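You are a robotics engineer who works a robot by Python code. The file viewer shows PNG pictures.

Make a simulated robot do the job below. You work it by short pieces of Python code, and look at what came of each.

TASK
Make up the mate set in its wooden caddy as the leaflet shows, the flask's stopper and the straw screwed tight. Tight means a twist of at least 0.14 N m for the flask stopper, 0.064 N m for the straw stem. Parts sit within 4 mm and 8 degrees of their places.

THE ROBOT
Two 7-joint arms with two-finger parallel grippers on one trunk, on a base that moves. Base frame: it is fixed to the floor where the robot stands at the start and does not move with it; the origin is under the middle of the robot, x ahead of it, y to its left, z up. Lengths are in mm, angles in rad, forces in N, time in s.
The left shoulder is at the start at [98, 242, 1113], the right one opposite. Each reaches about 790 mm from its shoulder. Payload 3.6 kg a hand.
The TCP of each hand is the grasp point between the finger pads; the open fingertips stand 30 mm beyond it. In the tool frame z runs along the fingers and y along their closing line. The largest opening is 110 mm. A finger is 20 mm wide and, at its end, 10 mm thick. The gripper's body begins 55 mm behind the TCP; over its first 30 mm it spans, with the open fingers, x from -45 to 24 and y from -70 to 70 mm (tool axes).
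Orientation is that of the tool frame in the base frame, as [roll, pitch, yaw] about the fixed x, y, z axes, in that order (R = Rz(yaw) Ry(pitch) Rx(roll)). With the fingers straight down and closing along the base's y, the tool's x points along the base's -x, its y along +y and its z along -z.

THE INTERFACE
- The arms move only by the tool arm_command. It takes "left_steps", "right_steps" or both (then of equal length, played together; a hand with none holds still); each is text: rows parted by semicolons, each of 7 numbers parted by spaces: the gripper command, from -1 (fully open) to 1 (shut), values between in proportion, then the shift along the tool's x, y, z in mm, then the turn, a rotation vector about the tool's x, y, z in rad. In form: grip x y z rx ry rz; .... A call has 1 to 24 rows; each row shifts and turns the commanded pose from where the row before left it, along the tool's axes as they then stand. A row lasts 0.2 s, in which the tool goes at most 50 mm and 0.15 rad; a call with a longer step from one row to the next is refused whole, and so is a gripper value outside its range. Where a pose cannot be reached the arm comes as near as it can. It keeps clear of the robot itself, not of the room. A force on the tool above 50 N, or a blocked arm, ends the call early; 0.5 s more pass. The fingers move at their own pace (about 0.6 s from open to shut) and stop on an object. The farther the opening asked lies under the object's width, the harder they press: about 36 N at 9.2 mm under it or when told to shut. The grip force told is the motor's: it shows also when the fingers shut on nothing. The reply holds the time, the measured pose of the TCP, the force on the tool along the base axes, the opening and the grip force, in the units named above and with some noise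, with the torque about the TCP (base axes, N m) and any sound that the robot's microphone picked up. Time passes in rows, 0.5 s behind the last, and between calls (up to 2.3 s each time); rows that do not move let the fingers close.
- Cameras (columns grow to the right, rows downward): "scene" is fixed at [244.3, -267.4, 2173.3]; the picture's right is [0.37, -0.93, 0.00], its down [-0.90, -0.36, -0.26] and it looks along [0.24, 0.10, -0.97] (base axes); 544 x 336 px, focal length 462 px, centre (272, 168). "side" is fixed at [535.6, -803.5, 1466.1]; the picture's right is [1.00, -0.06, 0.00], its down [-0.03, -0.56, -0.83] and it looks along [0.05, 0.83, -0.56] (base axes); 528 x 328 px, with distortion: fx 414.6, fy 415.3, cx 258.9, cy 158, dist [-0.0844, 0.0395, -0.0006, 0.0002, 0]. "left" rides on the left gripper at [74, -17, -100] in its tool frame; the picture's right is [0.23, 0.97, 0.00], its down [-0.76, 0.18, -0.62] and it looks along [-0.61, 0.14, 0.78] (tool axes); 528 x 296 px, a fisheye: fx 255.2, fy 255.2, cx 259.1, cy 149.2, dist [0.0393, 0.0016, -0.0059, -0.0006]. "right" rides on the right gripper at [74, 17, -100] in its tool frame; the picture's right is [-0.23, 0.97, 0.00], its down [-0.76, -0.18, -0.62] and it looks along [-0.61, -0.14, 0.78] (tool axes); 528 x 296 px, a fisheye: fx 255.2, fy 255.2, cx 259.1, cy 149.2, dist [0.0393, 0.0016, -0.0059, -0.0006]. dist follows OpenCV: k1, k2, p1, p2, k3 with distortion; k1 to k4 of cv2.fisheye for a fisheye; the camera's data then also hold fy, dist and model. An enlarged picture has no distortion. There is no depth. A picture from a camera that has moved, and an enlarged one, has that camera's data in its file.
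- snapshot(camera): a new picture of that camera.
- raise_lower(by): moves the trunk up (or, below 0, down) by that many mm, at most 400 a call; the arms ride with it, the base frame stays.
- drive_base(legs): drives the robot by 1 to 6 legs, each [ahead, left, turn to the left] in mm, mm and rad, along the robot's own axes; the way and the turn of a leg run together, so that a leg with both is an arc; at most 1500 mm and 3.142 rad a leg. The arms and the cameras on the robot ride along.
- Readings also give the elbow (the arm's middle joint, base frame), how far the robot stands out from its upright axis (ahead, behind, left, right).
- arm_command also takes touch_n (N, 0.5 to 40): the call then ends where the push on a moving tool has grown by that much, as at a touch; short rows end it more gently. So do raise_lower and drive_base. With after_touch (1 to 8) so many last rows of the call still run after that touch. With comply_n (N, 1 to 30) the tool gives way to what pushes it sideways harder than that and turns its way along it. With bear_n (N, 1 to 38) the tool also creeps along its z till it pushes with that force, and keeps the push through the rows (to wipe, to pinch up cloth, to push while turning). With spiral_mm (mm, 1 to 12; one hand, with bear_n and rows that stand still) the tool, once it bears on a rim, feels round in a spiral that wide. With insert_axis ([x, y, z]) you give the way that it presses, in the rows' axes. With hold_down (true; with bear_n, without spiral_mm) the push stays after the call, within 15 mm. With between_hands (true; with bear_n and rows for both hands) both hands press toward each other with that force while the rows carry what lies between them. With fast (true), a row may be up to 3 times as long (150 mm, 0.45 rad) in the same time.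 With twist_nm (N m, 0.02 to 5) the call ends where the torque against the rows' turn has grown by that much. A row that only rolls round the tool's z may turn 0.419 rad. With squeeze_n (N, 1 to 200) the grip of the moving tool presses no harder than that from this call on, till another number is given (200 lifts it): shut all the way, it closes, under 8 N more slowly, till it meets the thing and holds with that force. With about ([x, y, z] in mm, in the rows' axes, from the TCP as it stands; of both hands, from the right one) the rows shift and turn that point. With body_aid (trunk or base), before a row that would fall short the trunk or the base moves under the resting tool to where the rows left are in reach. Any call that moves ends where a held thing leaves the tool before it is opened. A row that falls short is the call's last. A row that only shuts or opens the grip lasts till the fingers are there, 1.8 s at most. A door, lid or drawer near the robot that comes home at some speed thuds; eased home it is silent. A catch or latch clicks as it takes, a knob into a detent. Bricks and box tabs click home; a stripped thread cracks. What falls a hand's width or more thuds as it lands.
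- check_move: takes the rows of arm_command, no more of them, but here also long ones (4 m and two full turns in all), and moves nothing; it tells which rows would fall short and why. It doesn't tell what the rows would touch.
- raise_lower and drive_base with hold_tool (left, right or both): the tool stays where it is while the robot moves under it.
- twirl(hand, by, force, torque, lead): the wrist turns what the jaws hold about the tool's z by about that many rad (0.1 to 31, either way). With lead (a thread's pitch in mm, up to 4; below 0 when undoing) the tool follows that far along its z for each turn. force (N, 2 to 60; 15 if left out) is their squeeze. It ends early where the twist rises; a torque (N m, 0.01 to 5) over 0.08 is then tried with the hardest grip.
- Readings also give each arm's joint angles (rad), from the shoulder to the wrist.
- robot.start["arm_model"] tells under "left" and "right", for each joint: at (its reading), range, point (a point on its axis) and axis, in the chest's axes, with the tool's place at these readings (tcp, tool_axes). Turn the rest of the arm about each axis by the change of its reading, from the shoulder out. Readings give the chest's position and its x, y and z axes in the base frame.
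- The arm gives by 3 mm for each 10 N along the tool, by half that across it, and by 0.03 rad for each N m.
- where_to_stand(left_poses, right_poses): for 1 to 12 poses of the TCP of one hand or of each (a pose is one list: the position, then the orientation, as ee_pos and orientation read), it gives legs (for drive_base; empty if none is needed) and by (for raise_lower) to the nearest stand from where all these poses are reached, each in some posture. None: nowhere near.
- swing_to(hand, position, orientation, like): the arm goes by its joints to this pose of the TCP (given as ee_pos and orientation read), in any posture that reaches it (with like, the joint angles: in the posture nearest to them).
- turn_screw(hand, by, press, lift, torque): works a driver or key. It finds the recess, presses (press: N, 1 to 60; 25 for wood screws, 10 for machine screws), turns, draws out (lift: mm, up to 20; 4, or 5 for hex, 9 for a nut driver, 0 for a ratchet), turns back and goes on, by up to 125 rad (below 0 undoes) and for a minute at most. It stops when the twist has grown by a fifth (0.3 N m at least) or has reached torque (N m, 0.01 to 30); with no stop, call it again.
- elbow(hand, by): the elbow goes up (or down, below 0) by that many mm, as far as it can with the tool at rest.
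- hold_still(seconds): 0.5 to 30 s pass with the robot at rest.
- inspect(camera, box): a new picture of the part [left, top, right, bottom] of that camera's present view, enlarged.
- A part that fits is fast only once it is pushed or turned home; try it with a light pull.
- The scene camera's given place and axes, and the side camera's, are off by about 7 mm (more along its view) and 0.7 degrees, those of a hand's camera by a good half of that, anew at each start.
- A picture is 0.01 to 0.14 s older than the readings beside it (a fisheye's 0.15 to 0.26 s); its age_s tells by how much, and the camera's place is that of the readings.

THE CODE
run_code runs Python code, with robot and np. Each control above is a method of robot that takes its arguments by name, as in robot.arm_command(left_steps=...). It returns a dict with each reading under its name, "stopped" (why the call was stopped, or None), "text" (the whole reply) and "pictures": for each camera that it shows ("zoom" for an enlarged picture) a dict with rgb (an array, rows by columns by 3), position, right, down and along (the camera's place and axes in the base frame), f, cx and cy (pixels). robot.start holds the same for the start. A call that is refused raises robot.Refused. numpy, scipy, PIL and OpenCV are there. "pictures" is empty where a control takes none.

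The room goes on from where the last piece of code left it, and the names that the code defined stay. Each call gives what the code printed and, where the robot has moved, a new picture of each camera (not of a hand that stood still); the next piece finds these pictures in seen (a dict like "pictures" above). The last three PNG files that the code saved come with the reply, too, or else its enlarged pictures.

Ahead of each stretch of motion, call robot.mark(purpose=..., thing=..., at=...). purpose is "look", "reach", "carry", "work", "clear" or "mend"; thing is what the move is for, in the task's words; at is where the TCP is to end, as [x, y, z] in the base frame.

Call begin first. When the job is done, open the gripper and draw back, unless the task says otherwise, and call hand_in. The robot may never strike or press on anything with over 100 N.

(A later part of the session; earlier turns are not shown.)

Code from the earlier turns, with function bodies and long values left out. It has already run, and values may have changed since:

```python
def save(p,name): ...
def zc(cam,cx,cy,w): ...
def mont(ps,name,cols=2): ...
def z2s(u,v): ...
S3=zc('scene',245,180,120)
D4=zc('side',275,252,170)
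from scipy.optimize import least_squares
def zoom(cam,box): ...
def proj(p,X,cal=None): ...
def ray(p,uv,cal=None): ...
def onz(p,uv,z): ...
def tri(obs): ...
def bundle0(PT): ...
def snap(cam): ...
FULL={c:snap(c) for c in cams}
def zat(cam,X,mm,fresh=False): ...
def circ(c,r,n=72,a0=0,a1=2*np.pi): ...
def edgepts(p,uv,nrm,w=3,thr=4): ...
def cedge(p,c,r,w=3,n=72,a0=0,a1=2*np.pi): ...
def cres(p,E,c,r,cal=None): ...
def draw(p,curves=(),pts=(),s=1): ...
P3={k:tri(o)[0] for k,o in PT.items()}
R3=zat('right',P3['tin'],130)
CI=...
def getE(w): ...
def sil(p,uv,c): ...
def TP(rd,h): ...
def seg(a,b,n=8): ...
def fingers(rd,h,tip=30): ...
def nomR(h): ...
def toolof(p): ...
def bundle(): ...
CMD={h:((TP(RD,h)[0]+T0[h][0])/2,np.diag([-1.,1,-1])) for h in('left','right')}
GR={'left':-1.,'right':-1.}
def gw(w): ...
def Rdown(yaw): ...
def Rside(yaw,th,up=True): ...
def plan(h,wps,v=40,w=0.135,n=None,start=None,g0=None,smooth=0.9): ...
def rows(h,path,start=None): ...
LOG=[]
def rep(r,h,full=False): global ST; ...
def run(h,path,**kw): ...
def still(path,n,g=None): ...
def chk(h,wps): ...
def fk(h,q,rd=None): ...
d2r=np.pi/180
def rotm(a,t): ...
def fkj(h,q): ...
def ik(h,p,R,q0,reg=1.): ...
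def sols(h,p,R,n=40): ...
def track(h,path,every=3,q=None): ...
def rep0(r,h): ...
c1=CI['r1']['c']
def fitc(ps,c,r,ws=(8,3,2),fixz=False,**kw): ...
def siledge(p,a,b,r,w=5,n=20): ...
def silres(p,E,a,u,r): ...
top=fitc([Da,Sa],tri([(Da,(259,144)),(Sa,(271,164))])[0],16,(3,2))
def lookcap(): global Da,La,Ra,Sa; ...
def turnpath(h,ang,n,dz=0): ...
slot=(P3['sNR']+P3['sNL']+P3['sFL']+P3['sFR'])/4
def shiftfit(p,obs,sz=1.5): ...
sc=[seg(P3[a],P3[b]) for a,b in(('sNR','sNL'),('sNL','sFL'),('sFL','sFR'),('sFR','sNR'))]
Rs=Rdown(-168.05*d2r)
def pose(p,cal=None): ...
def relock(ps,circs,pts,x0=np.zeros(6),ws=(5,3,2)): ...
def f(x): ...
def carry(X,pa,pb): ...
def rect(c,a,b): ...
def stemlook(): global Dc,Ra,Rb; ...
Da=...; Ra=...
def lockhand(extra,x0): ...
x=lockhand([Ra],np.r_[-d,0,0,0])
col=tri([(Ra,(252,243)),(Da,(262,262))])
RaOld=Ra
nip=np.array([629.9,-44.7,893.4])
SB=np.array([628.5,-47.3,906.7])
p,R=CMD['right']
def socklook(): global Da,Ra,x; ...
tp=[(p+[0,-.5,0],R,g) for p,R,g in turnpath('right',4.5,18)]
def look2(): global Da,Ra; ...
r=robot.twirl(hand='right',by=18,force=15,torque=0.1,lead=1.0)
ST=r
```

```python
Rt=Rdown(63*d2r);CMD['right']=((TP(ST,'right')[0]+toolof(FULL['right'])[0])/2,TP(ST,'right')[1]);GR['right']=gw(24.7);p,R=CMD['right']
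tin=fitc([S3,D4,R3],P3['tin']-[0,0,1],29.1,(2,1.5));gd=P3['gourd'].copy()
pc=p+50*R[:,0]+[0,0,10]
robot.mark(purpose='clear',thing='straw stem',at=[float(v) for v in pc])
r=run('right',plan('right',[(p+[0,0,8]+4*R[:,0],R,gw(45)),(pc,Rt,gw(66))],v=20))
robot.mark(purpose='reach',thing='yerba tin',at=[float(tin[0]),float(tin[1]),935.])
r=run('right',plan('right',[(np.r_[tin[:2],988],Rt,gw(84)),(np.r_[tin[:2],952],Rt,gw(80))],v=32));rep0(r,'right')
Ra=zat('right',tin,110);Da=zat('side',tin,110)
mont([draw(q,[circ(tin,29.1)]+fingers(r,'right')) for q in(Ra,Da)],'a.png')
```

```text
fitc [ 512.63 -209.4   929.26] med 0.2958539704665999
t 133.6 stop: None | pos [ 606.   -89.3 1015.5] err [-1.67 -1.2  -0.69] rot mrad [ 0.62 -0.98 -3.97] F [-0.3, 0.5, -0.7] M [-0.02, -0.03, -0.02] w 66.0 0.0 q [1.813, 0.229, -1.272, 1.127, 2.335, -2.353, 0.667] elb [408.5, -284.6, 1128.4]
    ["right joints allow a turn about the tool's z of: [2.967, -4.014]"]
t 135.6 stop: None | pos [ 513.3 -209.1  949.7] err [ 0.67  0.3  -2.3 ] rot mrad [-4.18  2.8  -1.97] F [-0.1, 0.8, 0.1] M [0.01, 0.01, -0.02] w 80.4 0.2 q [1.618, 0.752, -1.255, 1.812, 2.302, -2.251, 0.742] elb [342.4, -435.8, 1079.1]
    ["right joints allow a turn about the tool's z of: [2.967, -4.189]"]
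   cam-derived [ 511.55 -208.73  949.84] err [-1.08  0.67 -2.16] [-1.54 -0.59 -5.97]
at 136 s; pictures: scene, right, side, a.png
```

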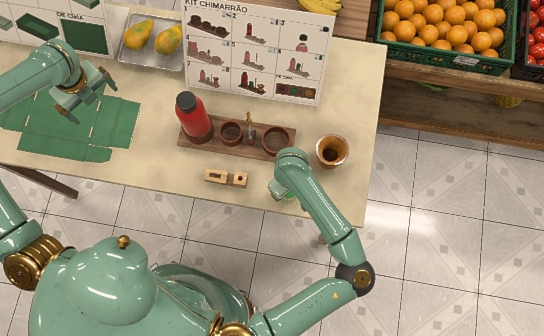

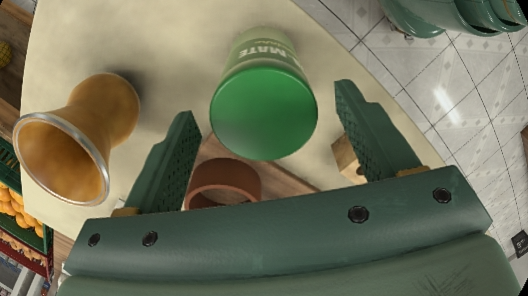

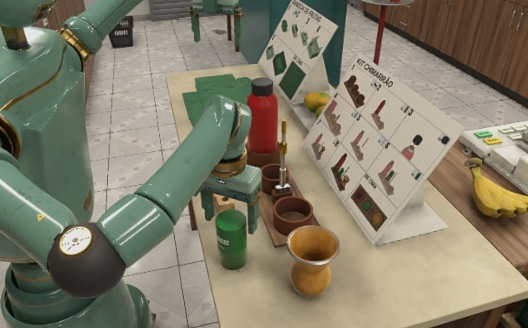

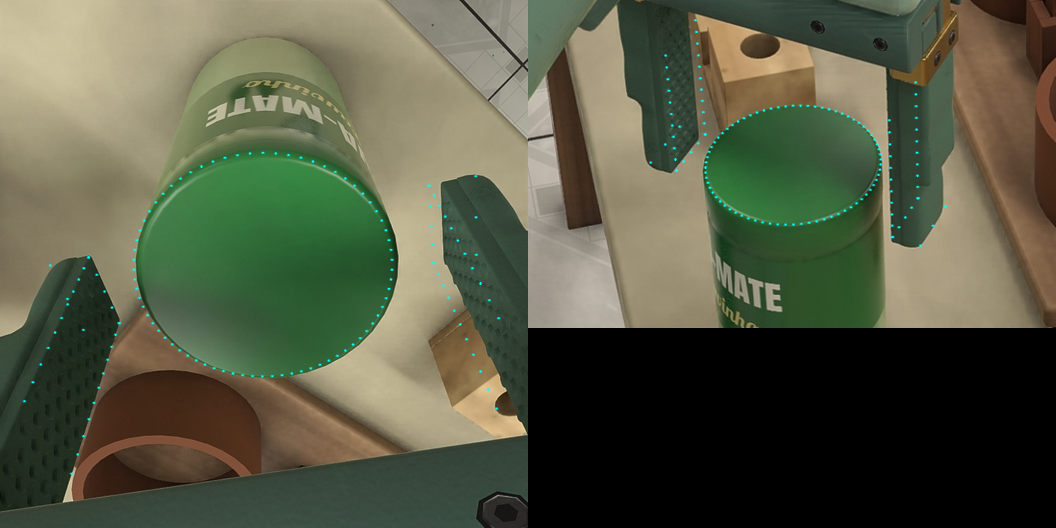

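```python
o,R=toolof(Ra);tc=fitc([Ra],tin,29.3,(6,3,2),True);dv=tc-o;print(dv)
Rg2=zat('right',gd,140);Sg=zat('scene',gd-[0,0,20],150);Dg=zat('side',gd-[0,0,40],170)
p,R=CMD['right'];pt=p+[dv[0],dv[1],-13]
r=run('right',still(plan('right',[(pt,R,gw(72))],v=10),1,1.),squeeze_n=25);rep0(r,'right')
c2=CI['r2']['c']
if 54<r['right_width']<60:
    robot.mark(purpose='carry',thing='yerba tin',at=[float(c2[0]),float(c2[1]),949.])
    z=pt[2]+82
    W=[(pt+[0,0,55],R,1),((520,-170,z),R,1),((555,8,z),R,1),(np.r_[c2[:2],z],R,1),(np.r_[c2[:2],pt[2]+68],R,1)]
    chk('right',W)
    r=run('right',plan('right',W,v=28));rep0(r,'right')
    Ra=zat('right',c2+[0,0,20],130);Da=zat('side',c2+[0,0,15],100);Db=zat('side',c2+[0,0,130],130);Sa=zat('scene',c2+[0,0,30],130)
    mont([draw(q,[circ(c2,35.4)]) for q in(Ra,Sa,Da,Db)],'a.png')
```

```text
fitc [ 511.84 -208.52  929.26] med 0.6624158187822696
[  0.29   0.21 -20.58]
t 137.1 stop: None | pos [ 512.5 -207.9  938.5] err [-0.42  1.29 -0.5 ] rot mrad [-3.46 -6.76 -3.96] F [0.9, 1.3, 2.1] M [-0.01, -0.01, 0.0] w 58.7 23.5 q [1.583, 0.756, -1.246, 1.819, 2.255, -2.227, 0.724] elb [343.6, -434.7, 1072.9]
    ["right joints allow a turn about the tool's z of: [2.967, -4.014]"]
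   cam-derived [ 510.72 -207.67  937.7 ] err [-2.19  1.51 -1.3 ] [-1.69 -6.03 -6.55]
every row is in reach
t 140.5 stop: None | pos [ 617.4   15.2 1005.1] err [ 0.6   0.51 -1.9 ] rot mrad [-3.44 -4.52 -3.96] F [0.8, -0.2, -1.0] M [-0.03, 0.0, 0.01] w 58.1 23.2 q [1.845, -0.14, -1.279, 0.688, 2.183, -2.243, 0.522] elb [401.5, -170.8, 1137.8]
    ["right joints allow a turn about the tool's z of: [2.793, -3.665]"]
   cam-derived [ 616.65   16.68 1004.55] err [-0.15  1.99 -2.45] [-0.64 -3.79 -5.58]
at 140 s; pictures: scene, right, side, a.png
```

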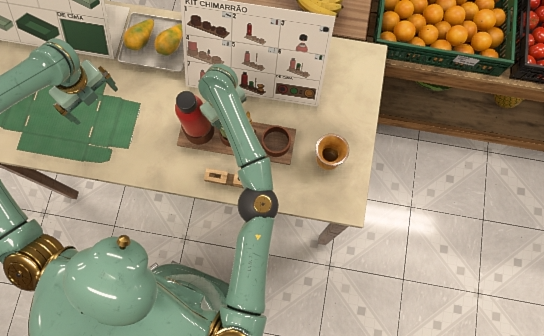

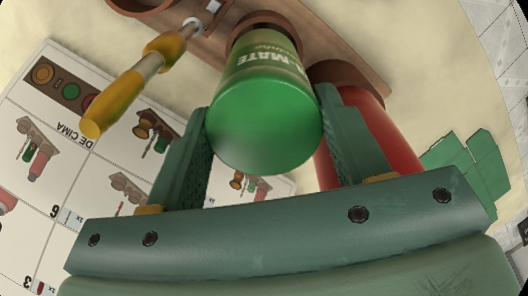

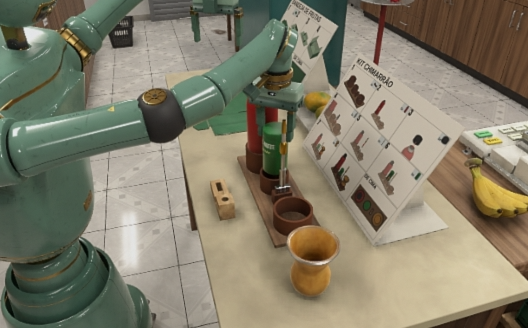

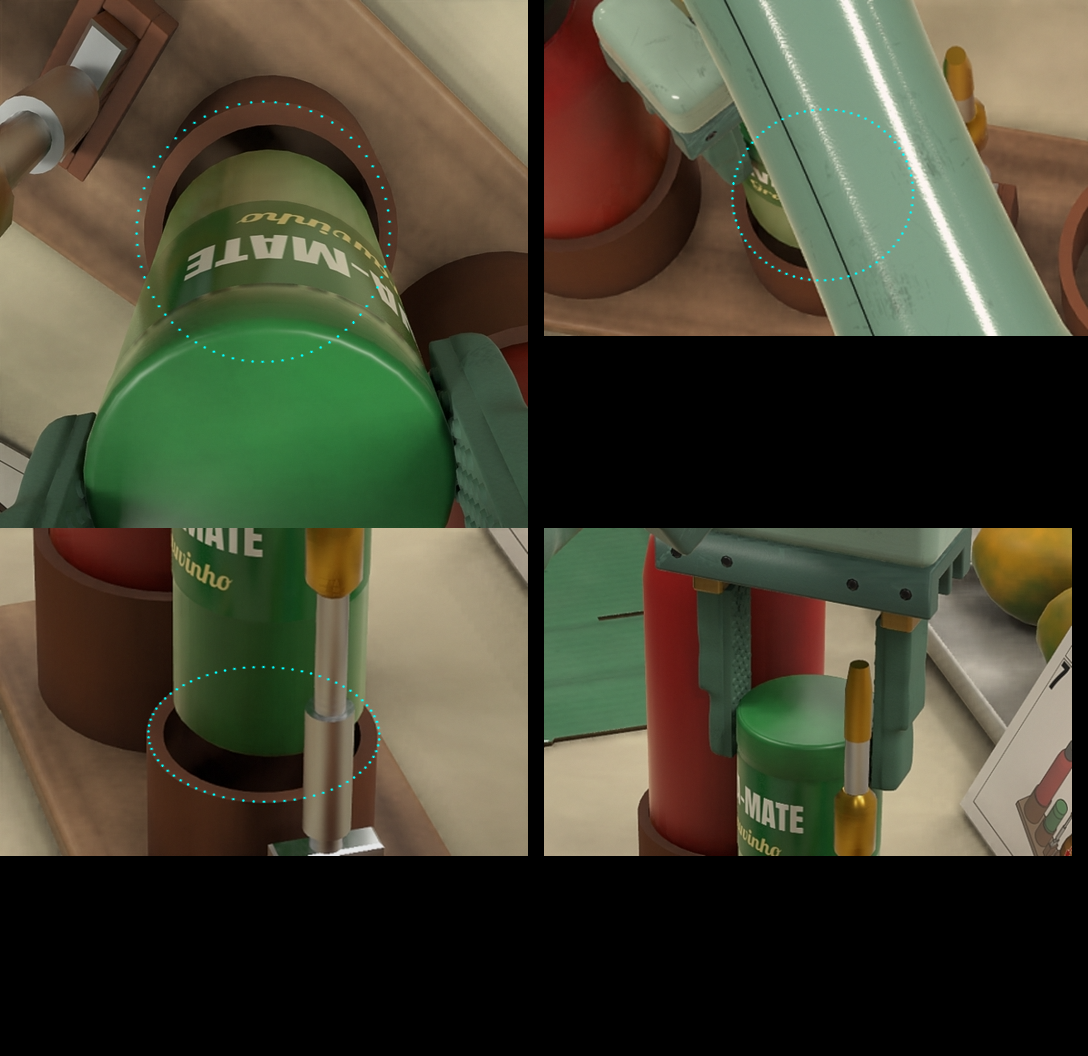

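```python
Rb=zat('right',slot,90);Rtop=zat('right',c2+[0,0,121],100);Rst=zat('right',[630,-44.5,1040],50)
a=243*d2r
def relock2(ps,circs,x0,ws=(6,3,2)):
    x=np.array(x0,float)
    def setx(x):
        for p in ps: p['lock']=x
    for w in ws:
        setx(x);Es=[cedge(p,c,r,w,40,a0,a1) for p,c,r,a0,a1 in circs]
        def f(x):
            setx(x);return np.concatenate([cres(C[0],E,C[1],C[2]) for C,E in zip(circs,Es) if len(E)]+[x/[4,4,2,3,3,5]])
        s=least_squares(f,x,loss='cauchy');x=s.x
    setx(x);print('lock',x,np.median(abs(s.fun)));return x
x=relock2([Ra,Rb,Rtop,Rst],[(Ra,c2,r,a-1.2,a+1.2) for r in CI['r2']['r']],[1.8,-1,0,0,0,0])
tb=c2+[1.2,.5,10]
for w in(6,3,2):
    Es=[(Ra,cedge(Ra,tb,28.9,w,30,a-.9,a+.7)),(Da,cedge(Da,tb,28.9,w,30,np.pi*1.05,np.pi*1.58)),(Sa,cedge(Sa,tb,28.9,w,14,np.pi*.85,np.pi*1.02))]
    s=least_squares(lambda x:np.concatenate([cres(p,E,x[:3],x[3]) for p,E in Es if len(E)]+[[(x[3]-28.9)*3]]),np.r_[tb,28.9],loss='cauchy');tb=s.x[:3]
print(s.x,tb-c2,np.median(abs(s.fun)))
tt=fitc([Rtop,Db],tb+[0,0,111],29.2,(5,3,2));print(tt-tb)
o,R=toolof(Ra);stt=tri([(Db,(316,136)),(Sa,(411,53))]);print(stt,(stt[0]-o-x[:3])@R,(top-o-x[:3])@R)
La=zat('left',[605,70,1050],200,True)
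mont([draw(q,[circ(tb,s.x[3]),circ(c2,35.4)]) for q in(Ra,La,Da,Sa)],'a.png')
```

```text
lock [ 1.58 -1.28 -0.59 -0.13 -0.23 -0.2 ] 0.14077958932172202
[618.99  16.24 886.37  29.27] [ 2.19  1.55 11.01] 0.19789686208700658
fitc [618.7   15.79 996.98] med 0.6104355122106836
[ -0.28  -0.45 110.61]
(array([ 630.04,  -45.16, 1050.13]), array([0.17, 0.17])) [ 48.32 -38.46 -46.08] [-74.31  65.49 -54.39]
at 140 s; pictures: a.png
```

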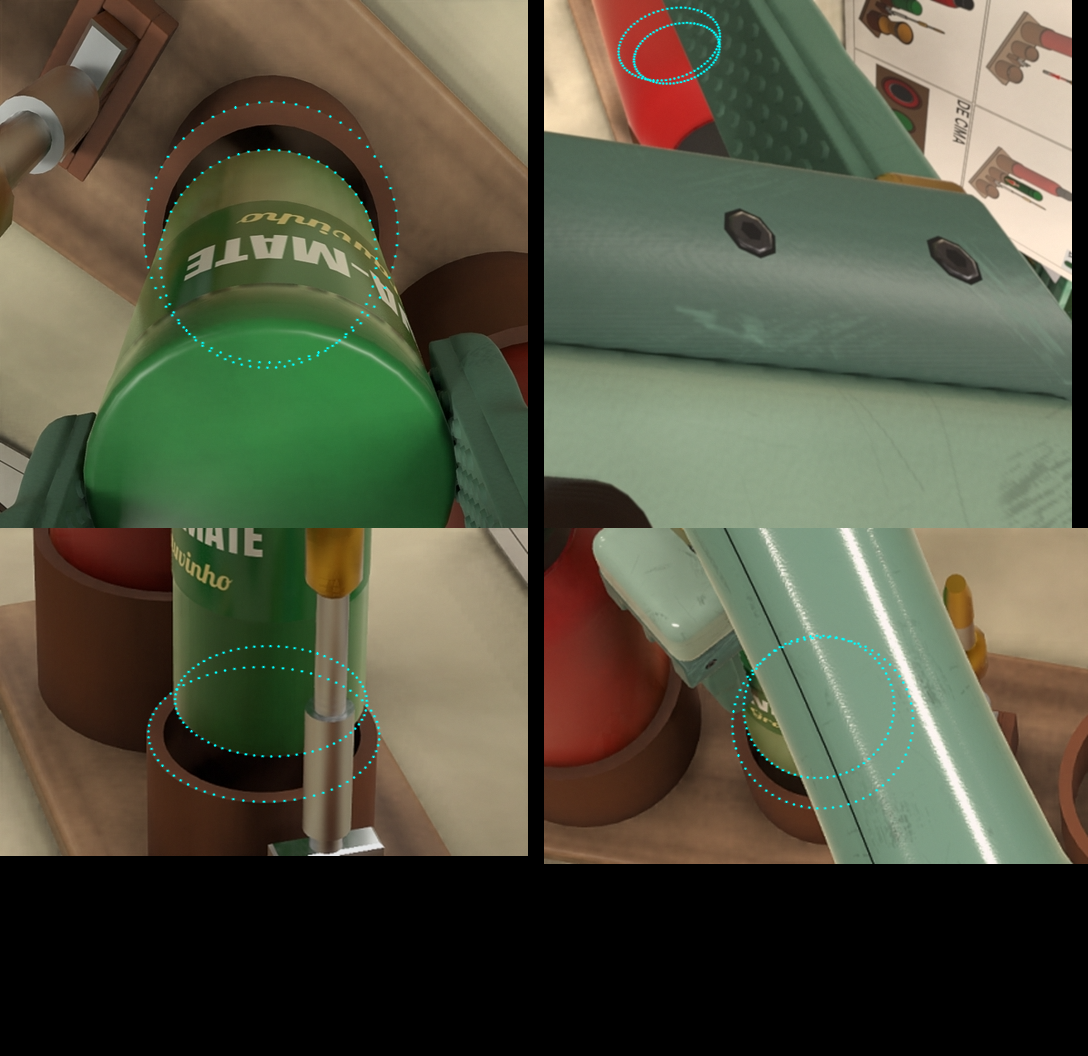

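```python
RaOld=Ra;TB=tb.copy();p,R=CMD['right']
r=run('right',plan('right',[(p+[-2.0,-1.4,-7],None,1)],v=5))
Ra=zat('right',c2+[0,0,20],130,True);x=relock2([Ra],[(Ra,c2,rr,a-1.0,a+1.0) for rr in CI['r2']['r']],x,(8,4,2))
e=carry(TB,RaOld,Ra)-c2;print('offset',e)
if np.linalg.norm(e[:2])<2.5 and e[2]>0.3:
    p,R=CMD['right'];mv=np.r_[-e[:2]*.9,0]
    r=run('right',[(p+mv+[0,0,-1],R,1)]+plan('right',[(p+mv+[0,0,-e[2]-48],None,1)],v=5,start=(p+mv+[0,0,-1],R)),touch_n=4.5);rep0(r,'right')
Ra=zat('right',c2+[0,0,40],130,True);Da=zat('side',c2+[0,0,35],130);Db=zat('side',c2+[0,0,130],160)
mont([draw(q,[circ(c2,35.4),circ(np.r_[c2[:2],941],29.2)]) for q in(Ra,Da,Db)],'a.png',3)
```

```text
t 141.2 stop: None | pos [ 615.8   14.  1001.1] err [1.   0.71 1.1 ] rot mrad [-3.46 -6.76 -3.96] F [0.1, 0.0, -1.6] M [0.03, 0.01, 0.0] w 58.1 23.3 q [1.829, -0.115, -1.285, 0.738, 2.182, -2.238, 0.543] elb [404.9, -178.6, 1133.7]
    ["right joints allow a turn about the tool's z of: [2.793, -3.665]"]
lock [ 2.56 -0.33  0.73  0.09 -0.36 -0.19] 0.11911512768833073
offset [1.31 0.07 7.56]
t 144.3 stop: stopped in row 13 (right hand): the force on the tool changed by as much as was asked; the commanded pose now lies on the row's line, as far along as the tool got | pos [613.9  11.8 950.9] err [ 0.29 -1.42  6.46] rot mrad [-0.79 -8.13 -2.98] F [1.7, 2.1, -0.9] M [0.08, -0.11, 0.01] w 58.1 23.6 q [1.731, -0.082, -1.3, 0.817, 2.07, -2.138, 0.513] elb [406.5, -187.8, 1101.9]
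    ["right joints allow a turn about the tool's z of: [2.793, -3.665]", "stopped in row 13 (right hand): the force on the tool changed by as much as was asked; the commanded pose now lies on the row's line, as far along as the tool got"]
   cam-derived [613.79  13.26 950.77] err [-0.11  1.46 -0.13] [ 1.69 -0.44 -2.08]
at 144 s; pictures: scene, right, side, a.png
```

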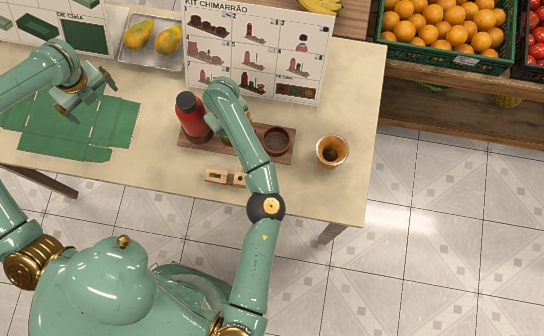

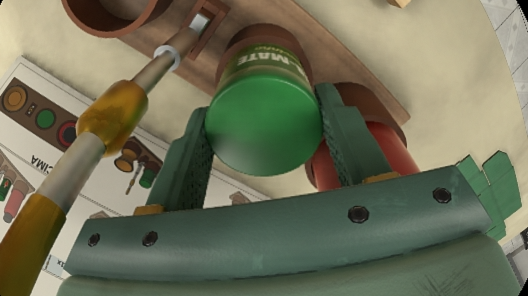

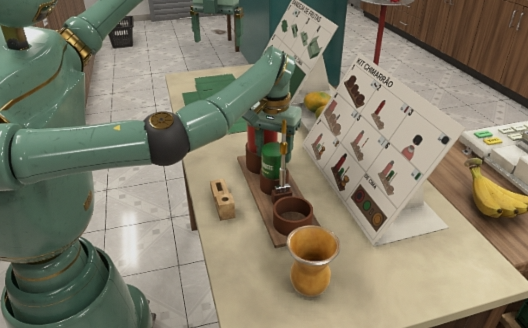

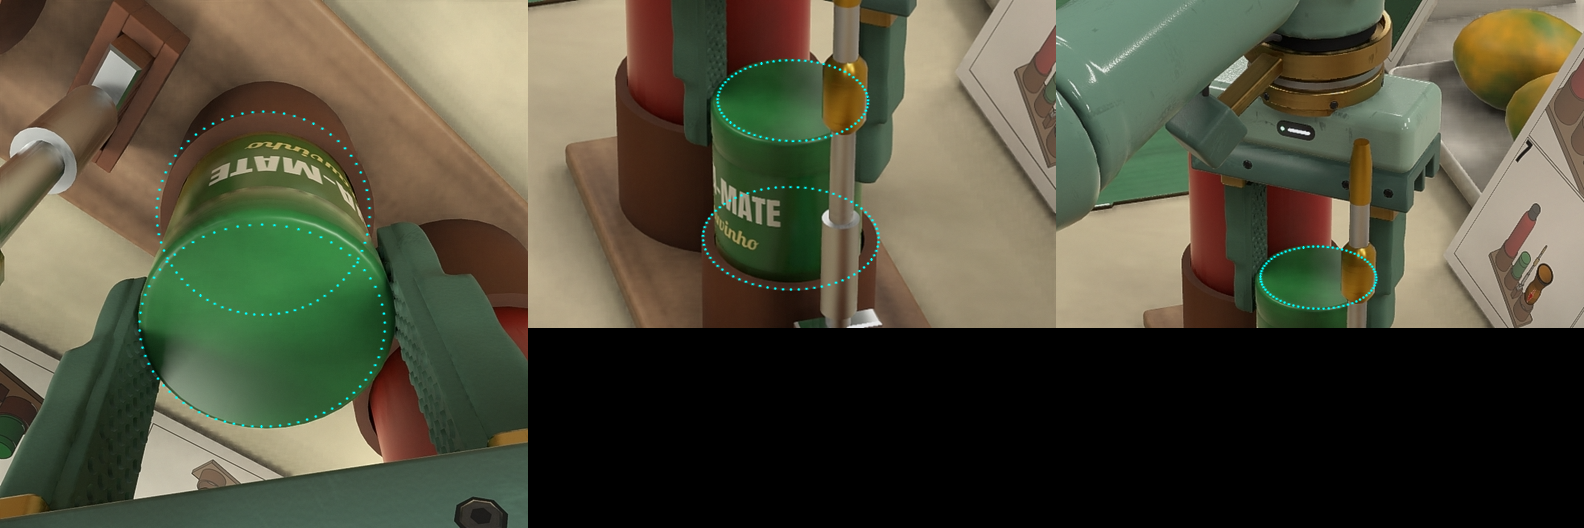

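```python
g0=gd.copy();rr=47.6
for w in(4,3,2):
    Es=[(Sg,cedge(Sg,g0,rr,w)),(Dg,cedge(Dg,g0,rr,w))]
    s=least_squares(lambda x:np.concatenate([cres(p,E,x[:3],x[3]) for p,E in Es]),np.r_[g0,rr],loss='cauchy');g0=s.x[:3];rr=s.x[3]
print(s.x,np.median(abs(s.fun)))
mont([draw(q,[circ(g0,rr),circ(np.r_[g0[:2],845],37.3)]) for q in(Rg2,Sg,Dg)],'g.png',3)
```

```text
[ 658.37 -285.28  932.94   46.5 ] 0.4640268182702913
at 144 s; pictures: g.png
```

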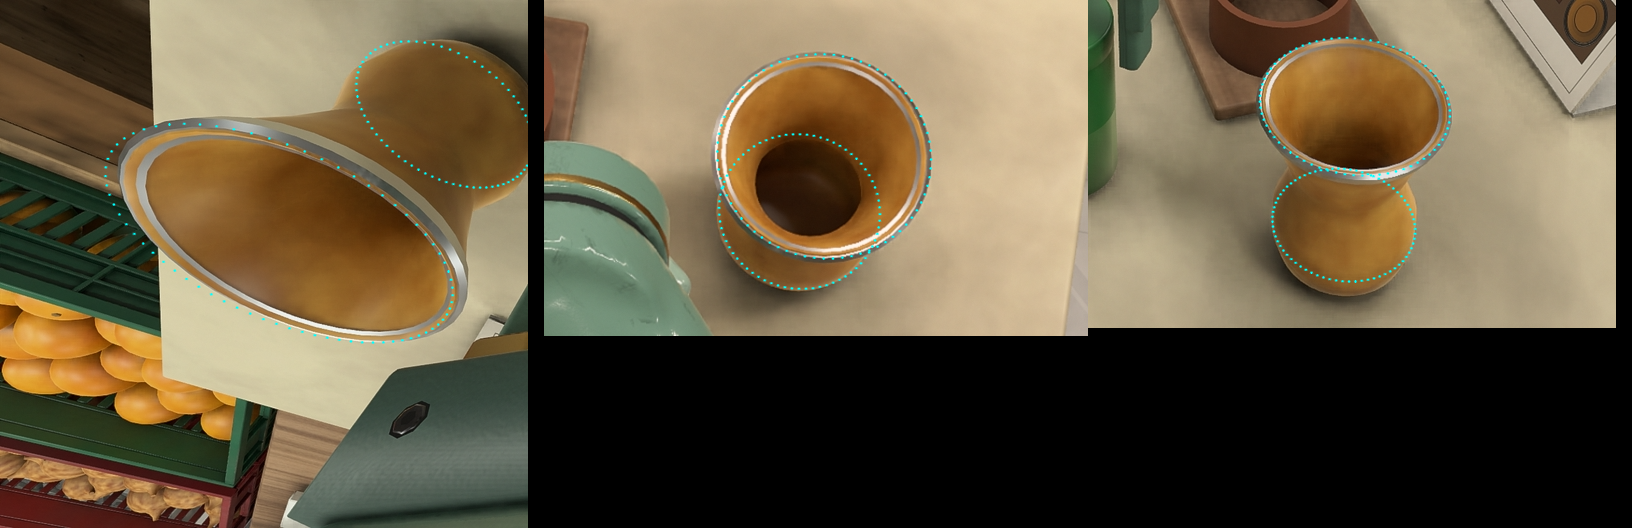

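```python
gd=np.array([659.,-284.6,930.3]);CMD['right']=(CMD['right'][0],Rt);p,R=CMD['right']
W=[(p+[0,0,110],R,gw(70)),(p+[0,-5,150],R,gw(72)),((635,-125,1100),R,gw(90)),(np.r_[gd[:2],1010],R,-1),(np.r_[gd[:2],972],R,-1)]
chk('right',W)
pa=plan('right',W,v=34,g0=gw(69));k=next(i for i,q in enumerate(pa) if q[0][2]>1085)+1;print(np.array([q[0] for q in pa]))
robot.mark(purpose='clear',thing='yerba tin',at=[float(v) for v in pa[k-1][0]])
r=run('right',[(p,R,gw(69))]+pa[:k])
if not r['stopped']:
    robot.mark(purpose='reach',thing='gourd',at=[659.,-284.6,940.])
    r=run('right',pa[k:]);rep0(r,'right')
Ra=zat('right',gd,140,True);Da=zat('side',gd,130);Sa=zat('scene',c2+[0,0,70],220)
mont([draw(q,[circ(gd,47.7),circ(np.r_[c2[:2],941],29.2)]) for q in(Ra,Da,Sa)],'a.png',3)
```

```text
every row is in reach
[[ 613.9    11.8   967.82]
 [ 613.9    11.8  1001.67]
 [ 613.9    11.72 1035.5 ]
 [ 613.95   10.04 1068.89]
 [ 615.19   -0.46 1094.47]
 [ 619.54  -28.39 1100.48]
 [ 624.85  -61.6  1100.43]
 [ 630.18  -94.93 1100.03]
 [ 635.28 -127.24 1095.6 ]
 [ 639.84 -157.2  1081.77]
 [ 644.25 -186.5  1065.32]
 [ 648.65 -215.78 1048.81]
 [ 653.05 -245.04 1032.28]
 [ 657.09 -271.89 1014.39]
 [ 658.87 -283.73  988.03]
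 [ 659.   -284.6   972.  ]]
t 146.6 stop: None | pos [ 614.7   -0.5 1094.6] err [-0.49 -0.04  0.13] rot mrad [ 2.05 -0.38 -1.96] F [-0.3, 0.0, -0.3] M [-0.01, 0.0, 0.0] w 73.0 0.0 q [2.021, -0.178, -1.236, 0.529, 2.393, -2.468, 0.583] elb [390.0, -159.0, 1194.1]
    ["right joints allow a turn about the tool's z of: [2.618, -3.84]"]
t 149.2 stop: None | pos [ 658.7 -283.8  971.5] err [-0.3  0.8 -0.5] rot mrad [ 2.05 -0.38 -1.96] F [-1.1, 1.4, 1.0] M [-0.01, 0.04, 0.0] w 108.0 0.1 q [1.669, 0.466, -1.063, 0.913, 2.073, -2.351, 0.143] elb [389.4, -358.4, 1092.1]
    ["right joints allow a turn about the tool's z of: [3.142, -3.316]"]
   cam-derived [ 658.28 -284.52  971.65] err [-0.72  0.08 -0.35] [ 3.41 -1.04 -5.69]
at 149 s; pictures: scene, right, side, a.png
```

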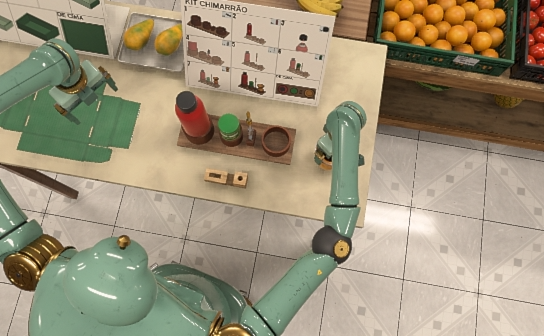

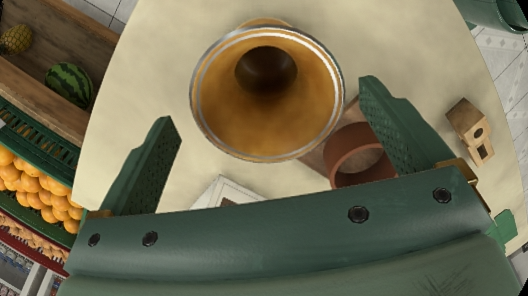

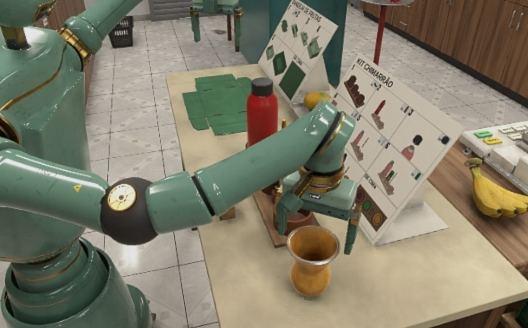

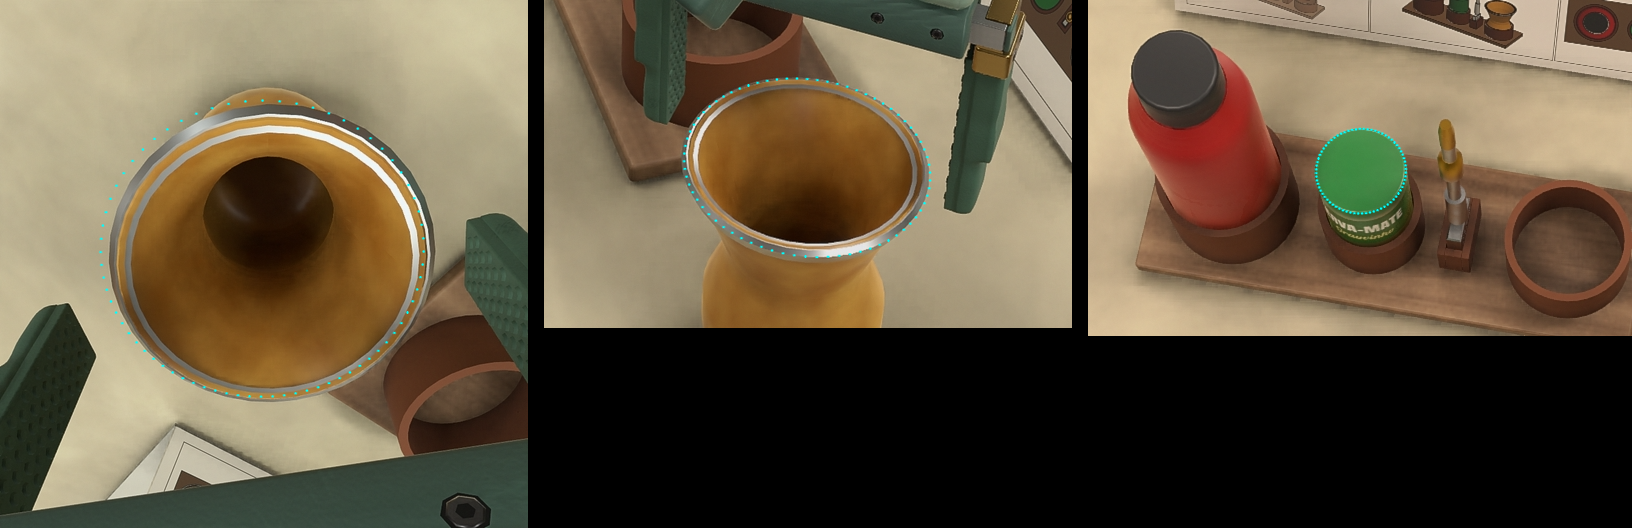

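```python
o,R=toolof(Ra);u0=proj(Ra,gd)[0];gc=onz(Ra,u0+[9,4.5],gd[2]);dv=gc-o;print(dv)
p,R=CMD['right'];pgd=p+[dv[0],dv[1],-32]
r=run('right',still(plan('right',[(p+[dv[0],dv[1],-8],R,-1),(pgd,R,-1)],v=15),1,1.),squeeze_n=20);rep0(r,'right')
c3=CI['r3']['c']
if 88<r['right_width']<98 and not r['stopped']:
    robot.mark(purpose='carry',thing='gourd',at=[float(c3[0]),float(c3[1]),952.])
    aim=c3[:2]+[-1.8,1.0]
    r=run('right',plan('right',[(pgd+[0,0,45],R,1),(pgd+[-3,35,80],R,1),(np.r_[aim,pgd[2]+80],R,1),(np.r_[aim,pgd[2]+61],R,1)],v=24));rep0(r,'right')
gh=np.r_[c3[:2],gd[2]+61]
Ra=zat('right',gh,150);Da=zat('side',gh-[0,0,60],190);Sa=zat('scene',gh-[0,0,60],170)
mont([draw(q,[circ(gh,47.7),circ(c3,43.45),circ(gh-[0,0,85],37.3)]) for q in(Ra,Da,Sa)],'a.png',3)
```

```text
[ -0.4    2.84 -41.35]
t 151.4 stop: None | pos [ 658.3 -282.2  939.4] err [-0.3  -0.44 -0.6 ] rot mrad [-0.58  5.45 -2.97] F [0.6, 0.3, 0.2] M [-0.04, 0.0, -0.02] w 93.2 16.8 q [1.604, 0.469, -1.052, 0.932, 2.002, -2.279, 0.101] elb [385.7, -359.0, 1073.3]
    ["right joints allow a turn about the tool's z of: [3.142, -3.316]"]
   cam-derived [ 657.19 -281.96  940.39] err [-1.42 -0.2   0.39] [ 3.11  4.01 -5.95]
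t 154.2 stop: None | pos [ 643.9 -117.7 1001.6] err [0.32 1.45 0.6 ] rot mrad [ 6.07 -1.31 -2.96] F [-0.1, 0.2, -1.1] M [0.05, -0.02, -0.01] w 93.2 16.6 q [1.763, 0.185, -1.162, 0.918, 2.189, -2.377, 0.483] elb [410.4, -271.3, 1114.2]
    ["right joints allow a turn about the tool's z of: [2.967, -3.665]"]
   cam-derived [ 643.15 -118.13 1002.88] err [-0.42  1.02  1.88] [ 3.38 -1.68 -5.89]
at 154 s; pictures: scene, right, side, a.png
```

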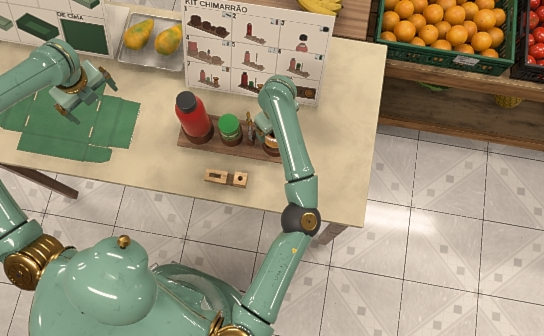

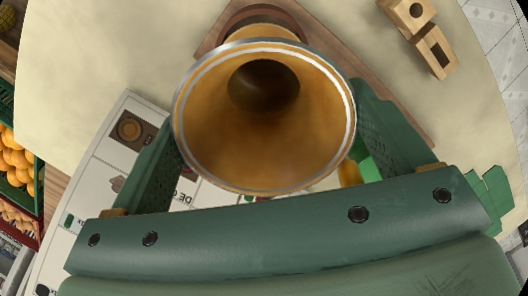

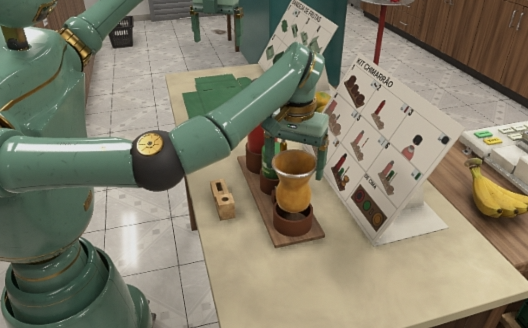

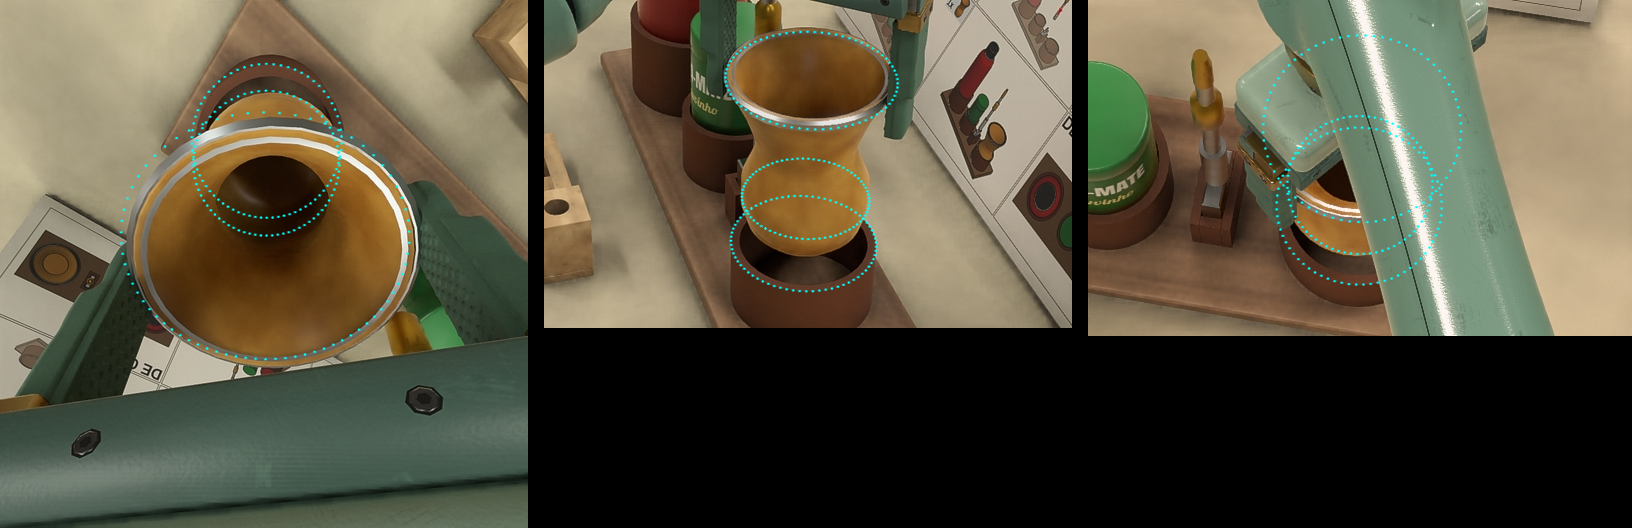

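```python
Ra=zat('right',c3+[-8,-16,10],110);Da=zat('side',c3+[0,0,20],100);Sa=zat('scene',c3+[0,0,20],110)
x=relock2([Ra],[(Ra,c3,rr,a-.9,a+1.0) for rr in CI['r3']['r']],[1,-1,0,0,0,0],(6,4,2))
gb=np.r_[c3[:2],905]
for w in(5,3):
    Es=[(Ra,cedge(Ra,gb,37.5,w,30,a-.75,a+.75)),(Da,cedge(Da,gb,37.5,w,6,np.pi-.3,np.pi+.05)),(Da,cedge(Da,gb,37.5,w,6,-.35,0)),(Sa,cedge(Sa,gb,37.5,w,14,np.pi*.72,np.pi*.9))]
    s=least_squares(lambda x:np.concatenate([cres(p,E,np.r_[x[:2],905],x[2]) for p,E in Es if len(E)]),np.r_[gb[:2],37.5],loss='cauchy');gb[:2]=s.x[:2]
print(s.x,gb-c3)
mont([draw(q,[circ(gb,s.x[2]),circ(c3,38.27)]) for q in(Ra,Da,Sa)],'h.png',3)
```

```text
lock [ 1.05 -1.82  0.68  0.12 -0.21 -0.2 ] 0.2715730131842562
[ 645.18 -118.95   37.54] [-0.2   1.2  32.79]
at 154 s; pictures: h.png
```

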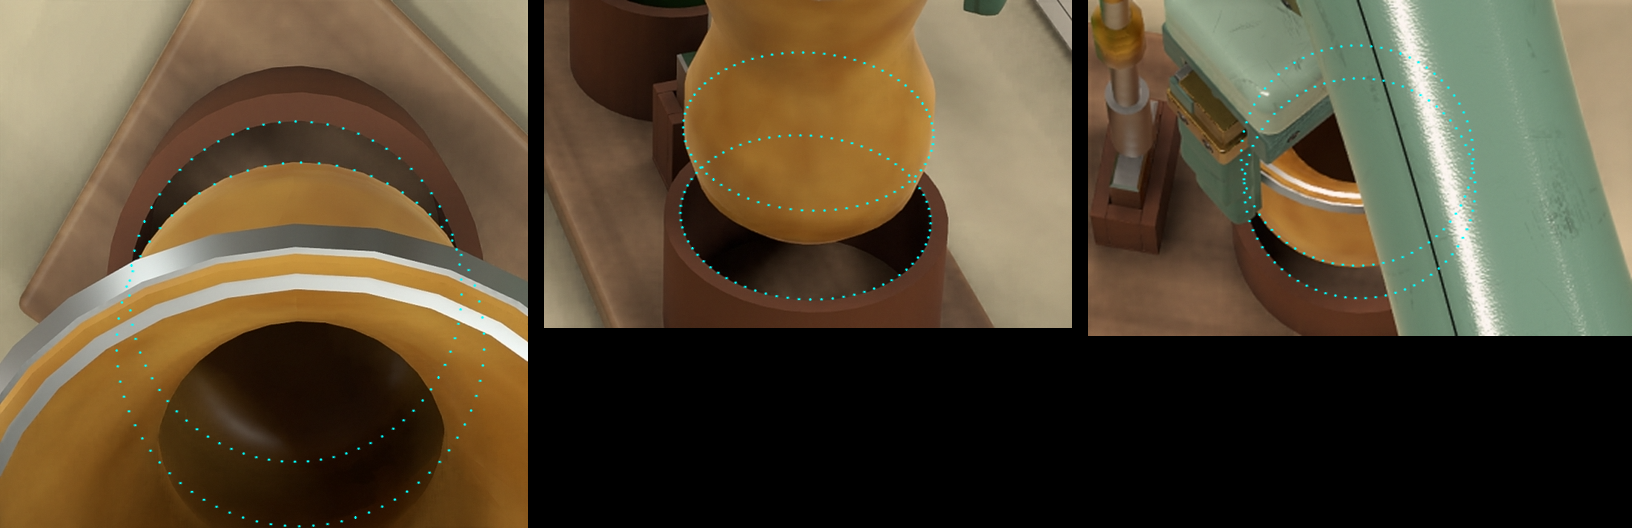

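```python
p,R=CMD['right'];mv=np.array([.5,-.9,0])
r=run('right',plan('right',[(p+mv+[0,0,-10],None,1),(p+mv+[0,0,-53],None,1)],v=4),touch_n=3.5);rep0(r,'right')
gh=np.r_[c3[:2],gd[2]+12.3]
Ra=zat('right',gh,150);Da=zat('side',gh-[0,0,40],170);Sa=zat('scene',gh-[0,0,30],170)
mont([draw(q,[circ(gh,47.7),circ(c3,43.45)]) for q in(Ra,Da,Sa)],'a.png',3)
```

```text
t 157.8 stop: stopped in row 15 (right hand): the force on the tool changed by as much as was asked; the commanded pose now lies on the row's line, as far along as the tool got | pos [ 642.3 -119.8  951.4] err [-1.78  0.25  3.4 ] rot mrad [ 3.27 -4.58 -2.97] F [0.4, -0.5, 0.6] M [-0.02, -0.01, -0.02] w 93.2 17.1 q [1.656, 0.208, -1.152, 0.974, 2.058, -2.274, 0.424] elb [408.9, -280.2, 1083.7]
    ["right joints allow a turn about the tool's z of: [2.793, -3.665]", "stopped in row 15 (right hand): the force on the tool changed by as much as was asked; the commanded pose now lies on the row's line, as far along as the tool got"]
   cam-derived [ 642.4  -118.03  951.96] err [0.1  1.77 0.56] [ 1.35  0.6  -3.21]
at 158 s; pictures: scene, right, side, a.png
```

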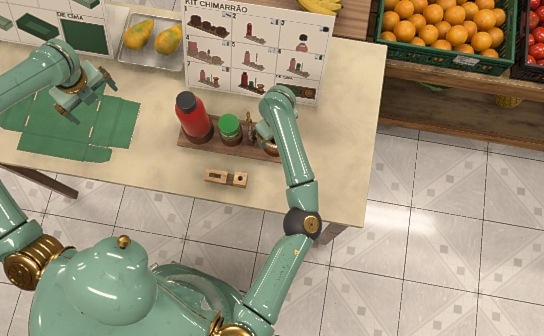

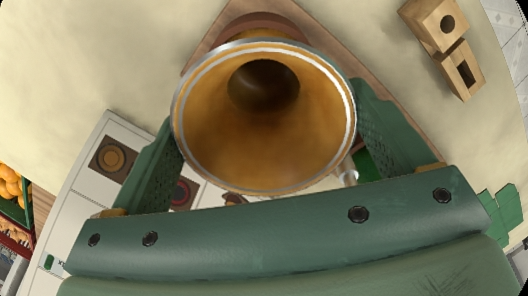

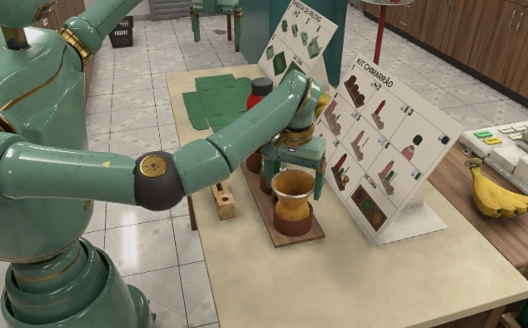

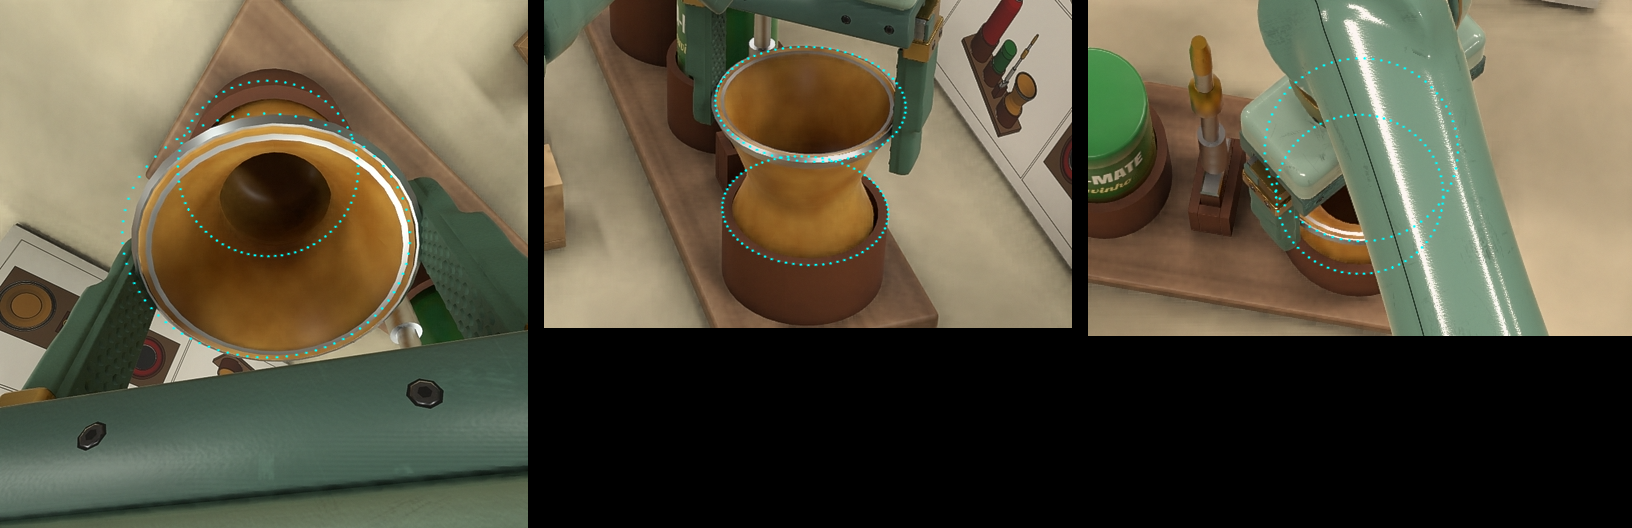

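```python
CMD['right']=(CMD['right'][0],Rt);p,R=CMD['right']
W=[(p+[0,0,60],R,-1),((490,-270,1110),R,-1)];chk('right',W)
robot.mark(purpose='clear',thing='gourd',at=[490.,-270.,1110.])
r=run('right',[(p,R,-1)]+plan('right',W,v=34,g0=-1))
Sa=zat('scene',[618,0,940],260);Da=zat('side',[618,0,940],300);Ra=zat('right',[618,0,900],330,True)
mont([Sa,Da,Ra],'a.png',3)
for nm,c,rr in(('stopper',np.r_[c1[:2],1070],25.6),('tin',np.r_[c2[:2],941.5],29.1),('gourd',np.r_[c3[:2],942.6],47.7)):
    ps=[zat('scene',c,120),zat('side',c,120)];print(nm,fitc(ps,c,rr,(5,3,2))-c)
Sb=zat('scene',[630,-45,960],130);Db=zat('side',[630,-45,960],190)
mont([draw(q,sc+[seg([629.65,-45.5,880],[629.65,-45.5,1050],18)]) for q in(Sb,Db)],'b.png')
print([l['text'].split('\n')[-1] for l in LOG if 'sound' in l['text'] or 'heard' in l['text']])
```

```text
every row is in reach
t 160.5 stop: None | pos [ 490.6 -270.2 1109.6] err [ 0.6 -0.2 -0.4] rot mrad [ 2.38 -4.13 -2.97] F [-0.7, -1.0, -0.3] M [-0.02, -0.03, 0.0] w 110.0 0.0 q [2.204, 0.888, -1.527, 1.728, 2.81, -2.403, 0.712] elb [300.8, -467.1, 1202.3]
    ["right joints allow a turn about the tool's z of: [2.967, -3.84]"]
fitc [ 593.97  112.63 1069.14] med 0.4878475070621592
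stopper [-2.02 -0.55 -0.86]
fitc [616.67  14.98 941.94] med 0.41202793375394964
tin [-0.13  0.29  0.44]
fitc [ 644.03 -120.34  942.32] med 0.4915153116333731
gourd [-1.34 -0.18 -0.28]
[]
at 160 s; pictures: scene, right, side, a.png, b.png
```

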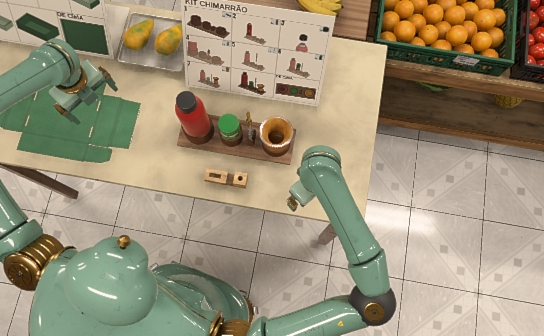

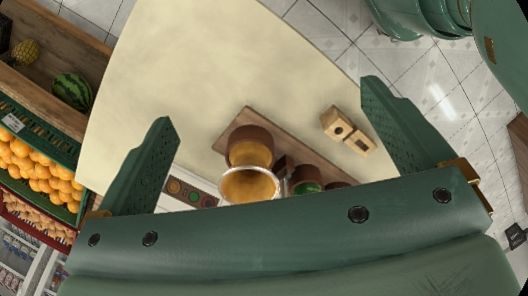

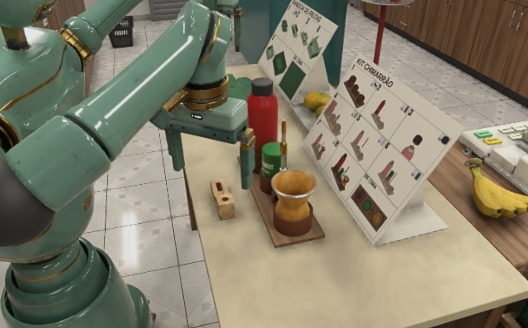

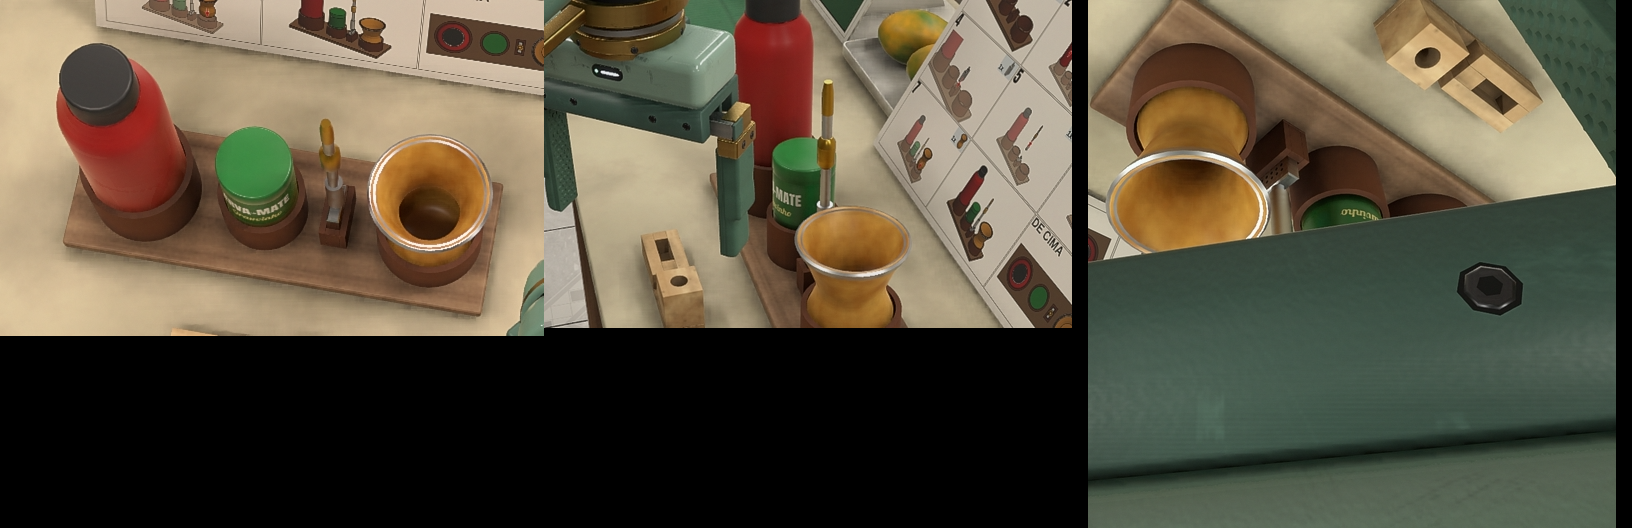

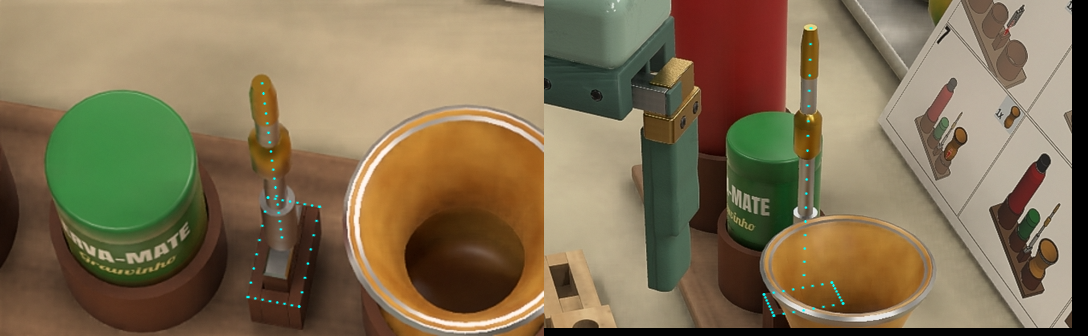

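Request:
hand_in()

```text
Handed in.
```

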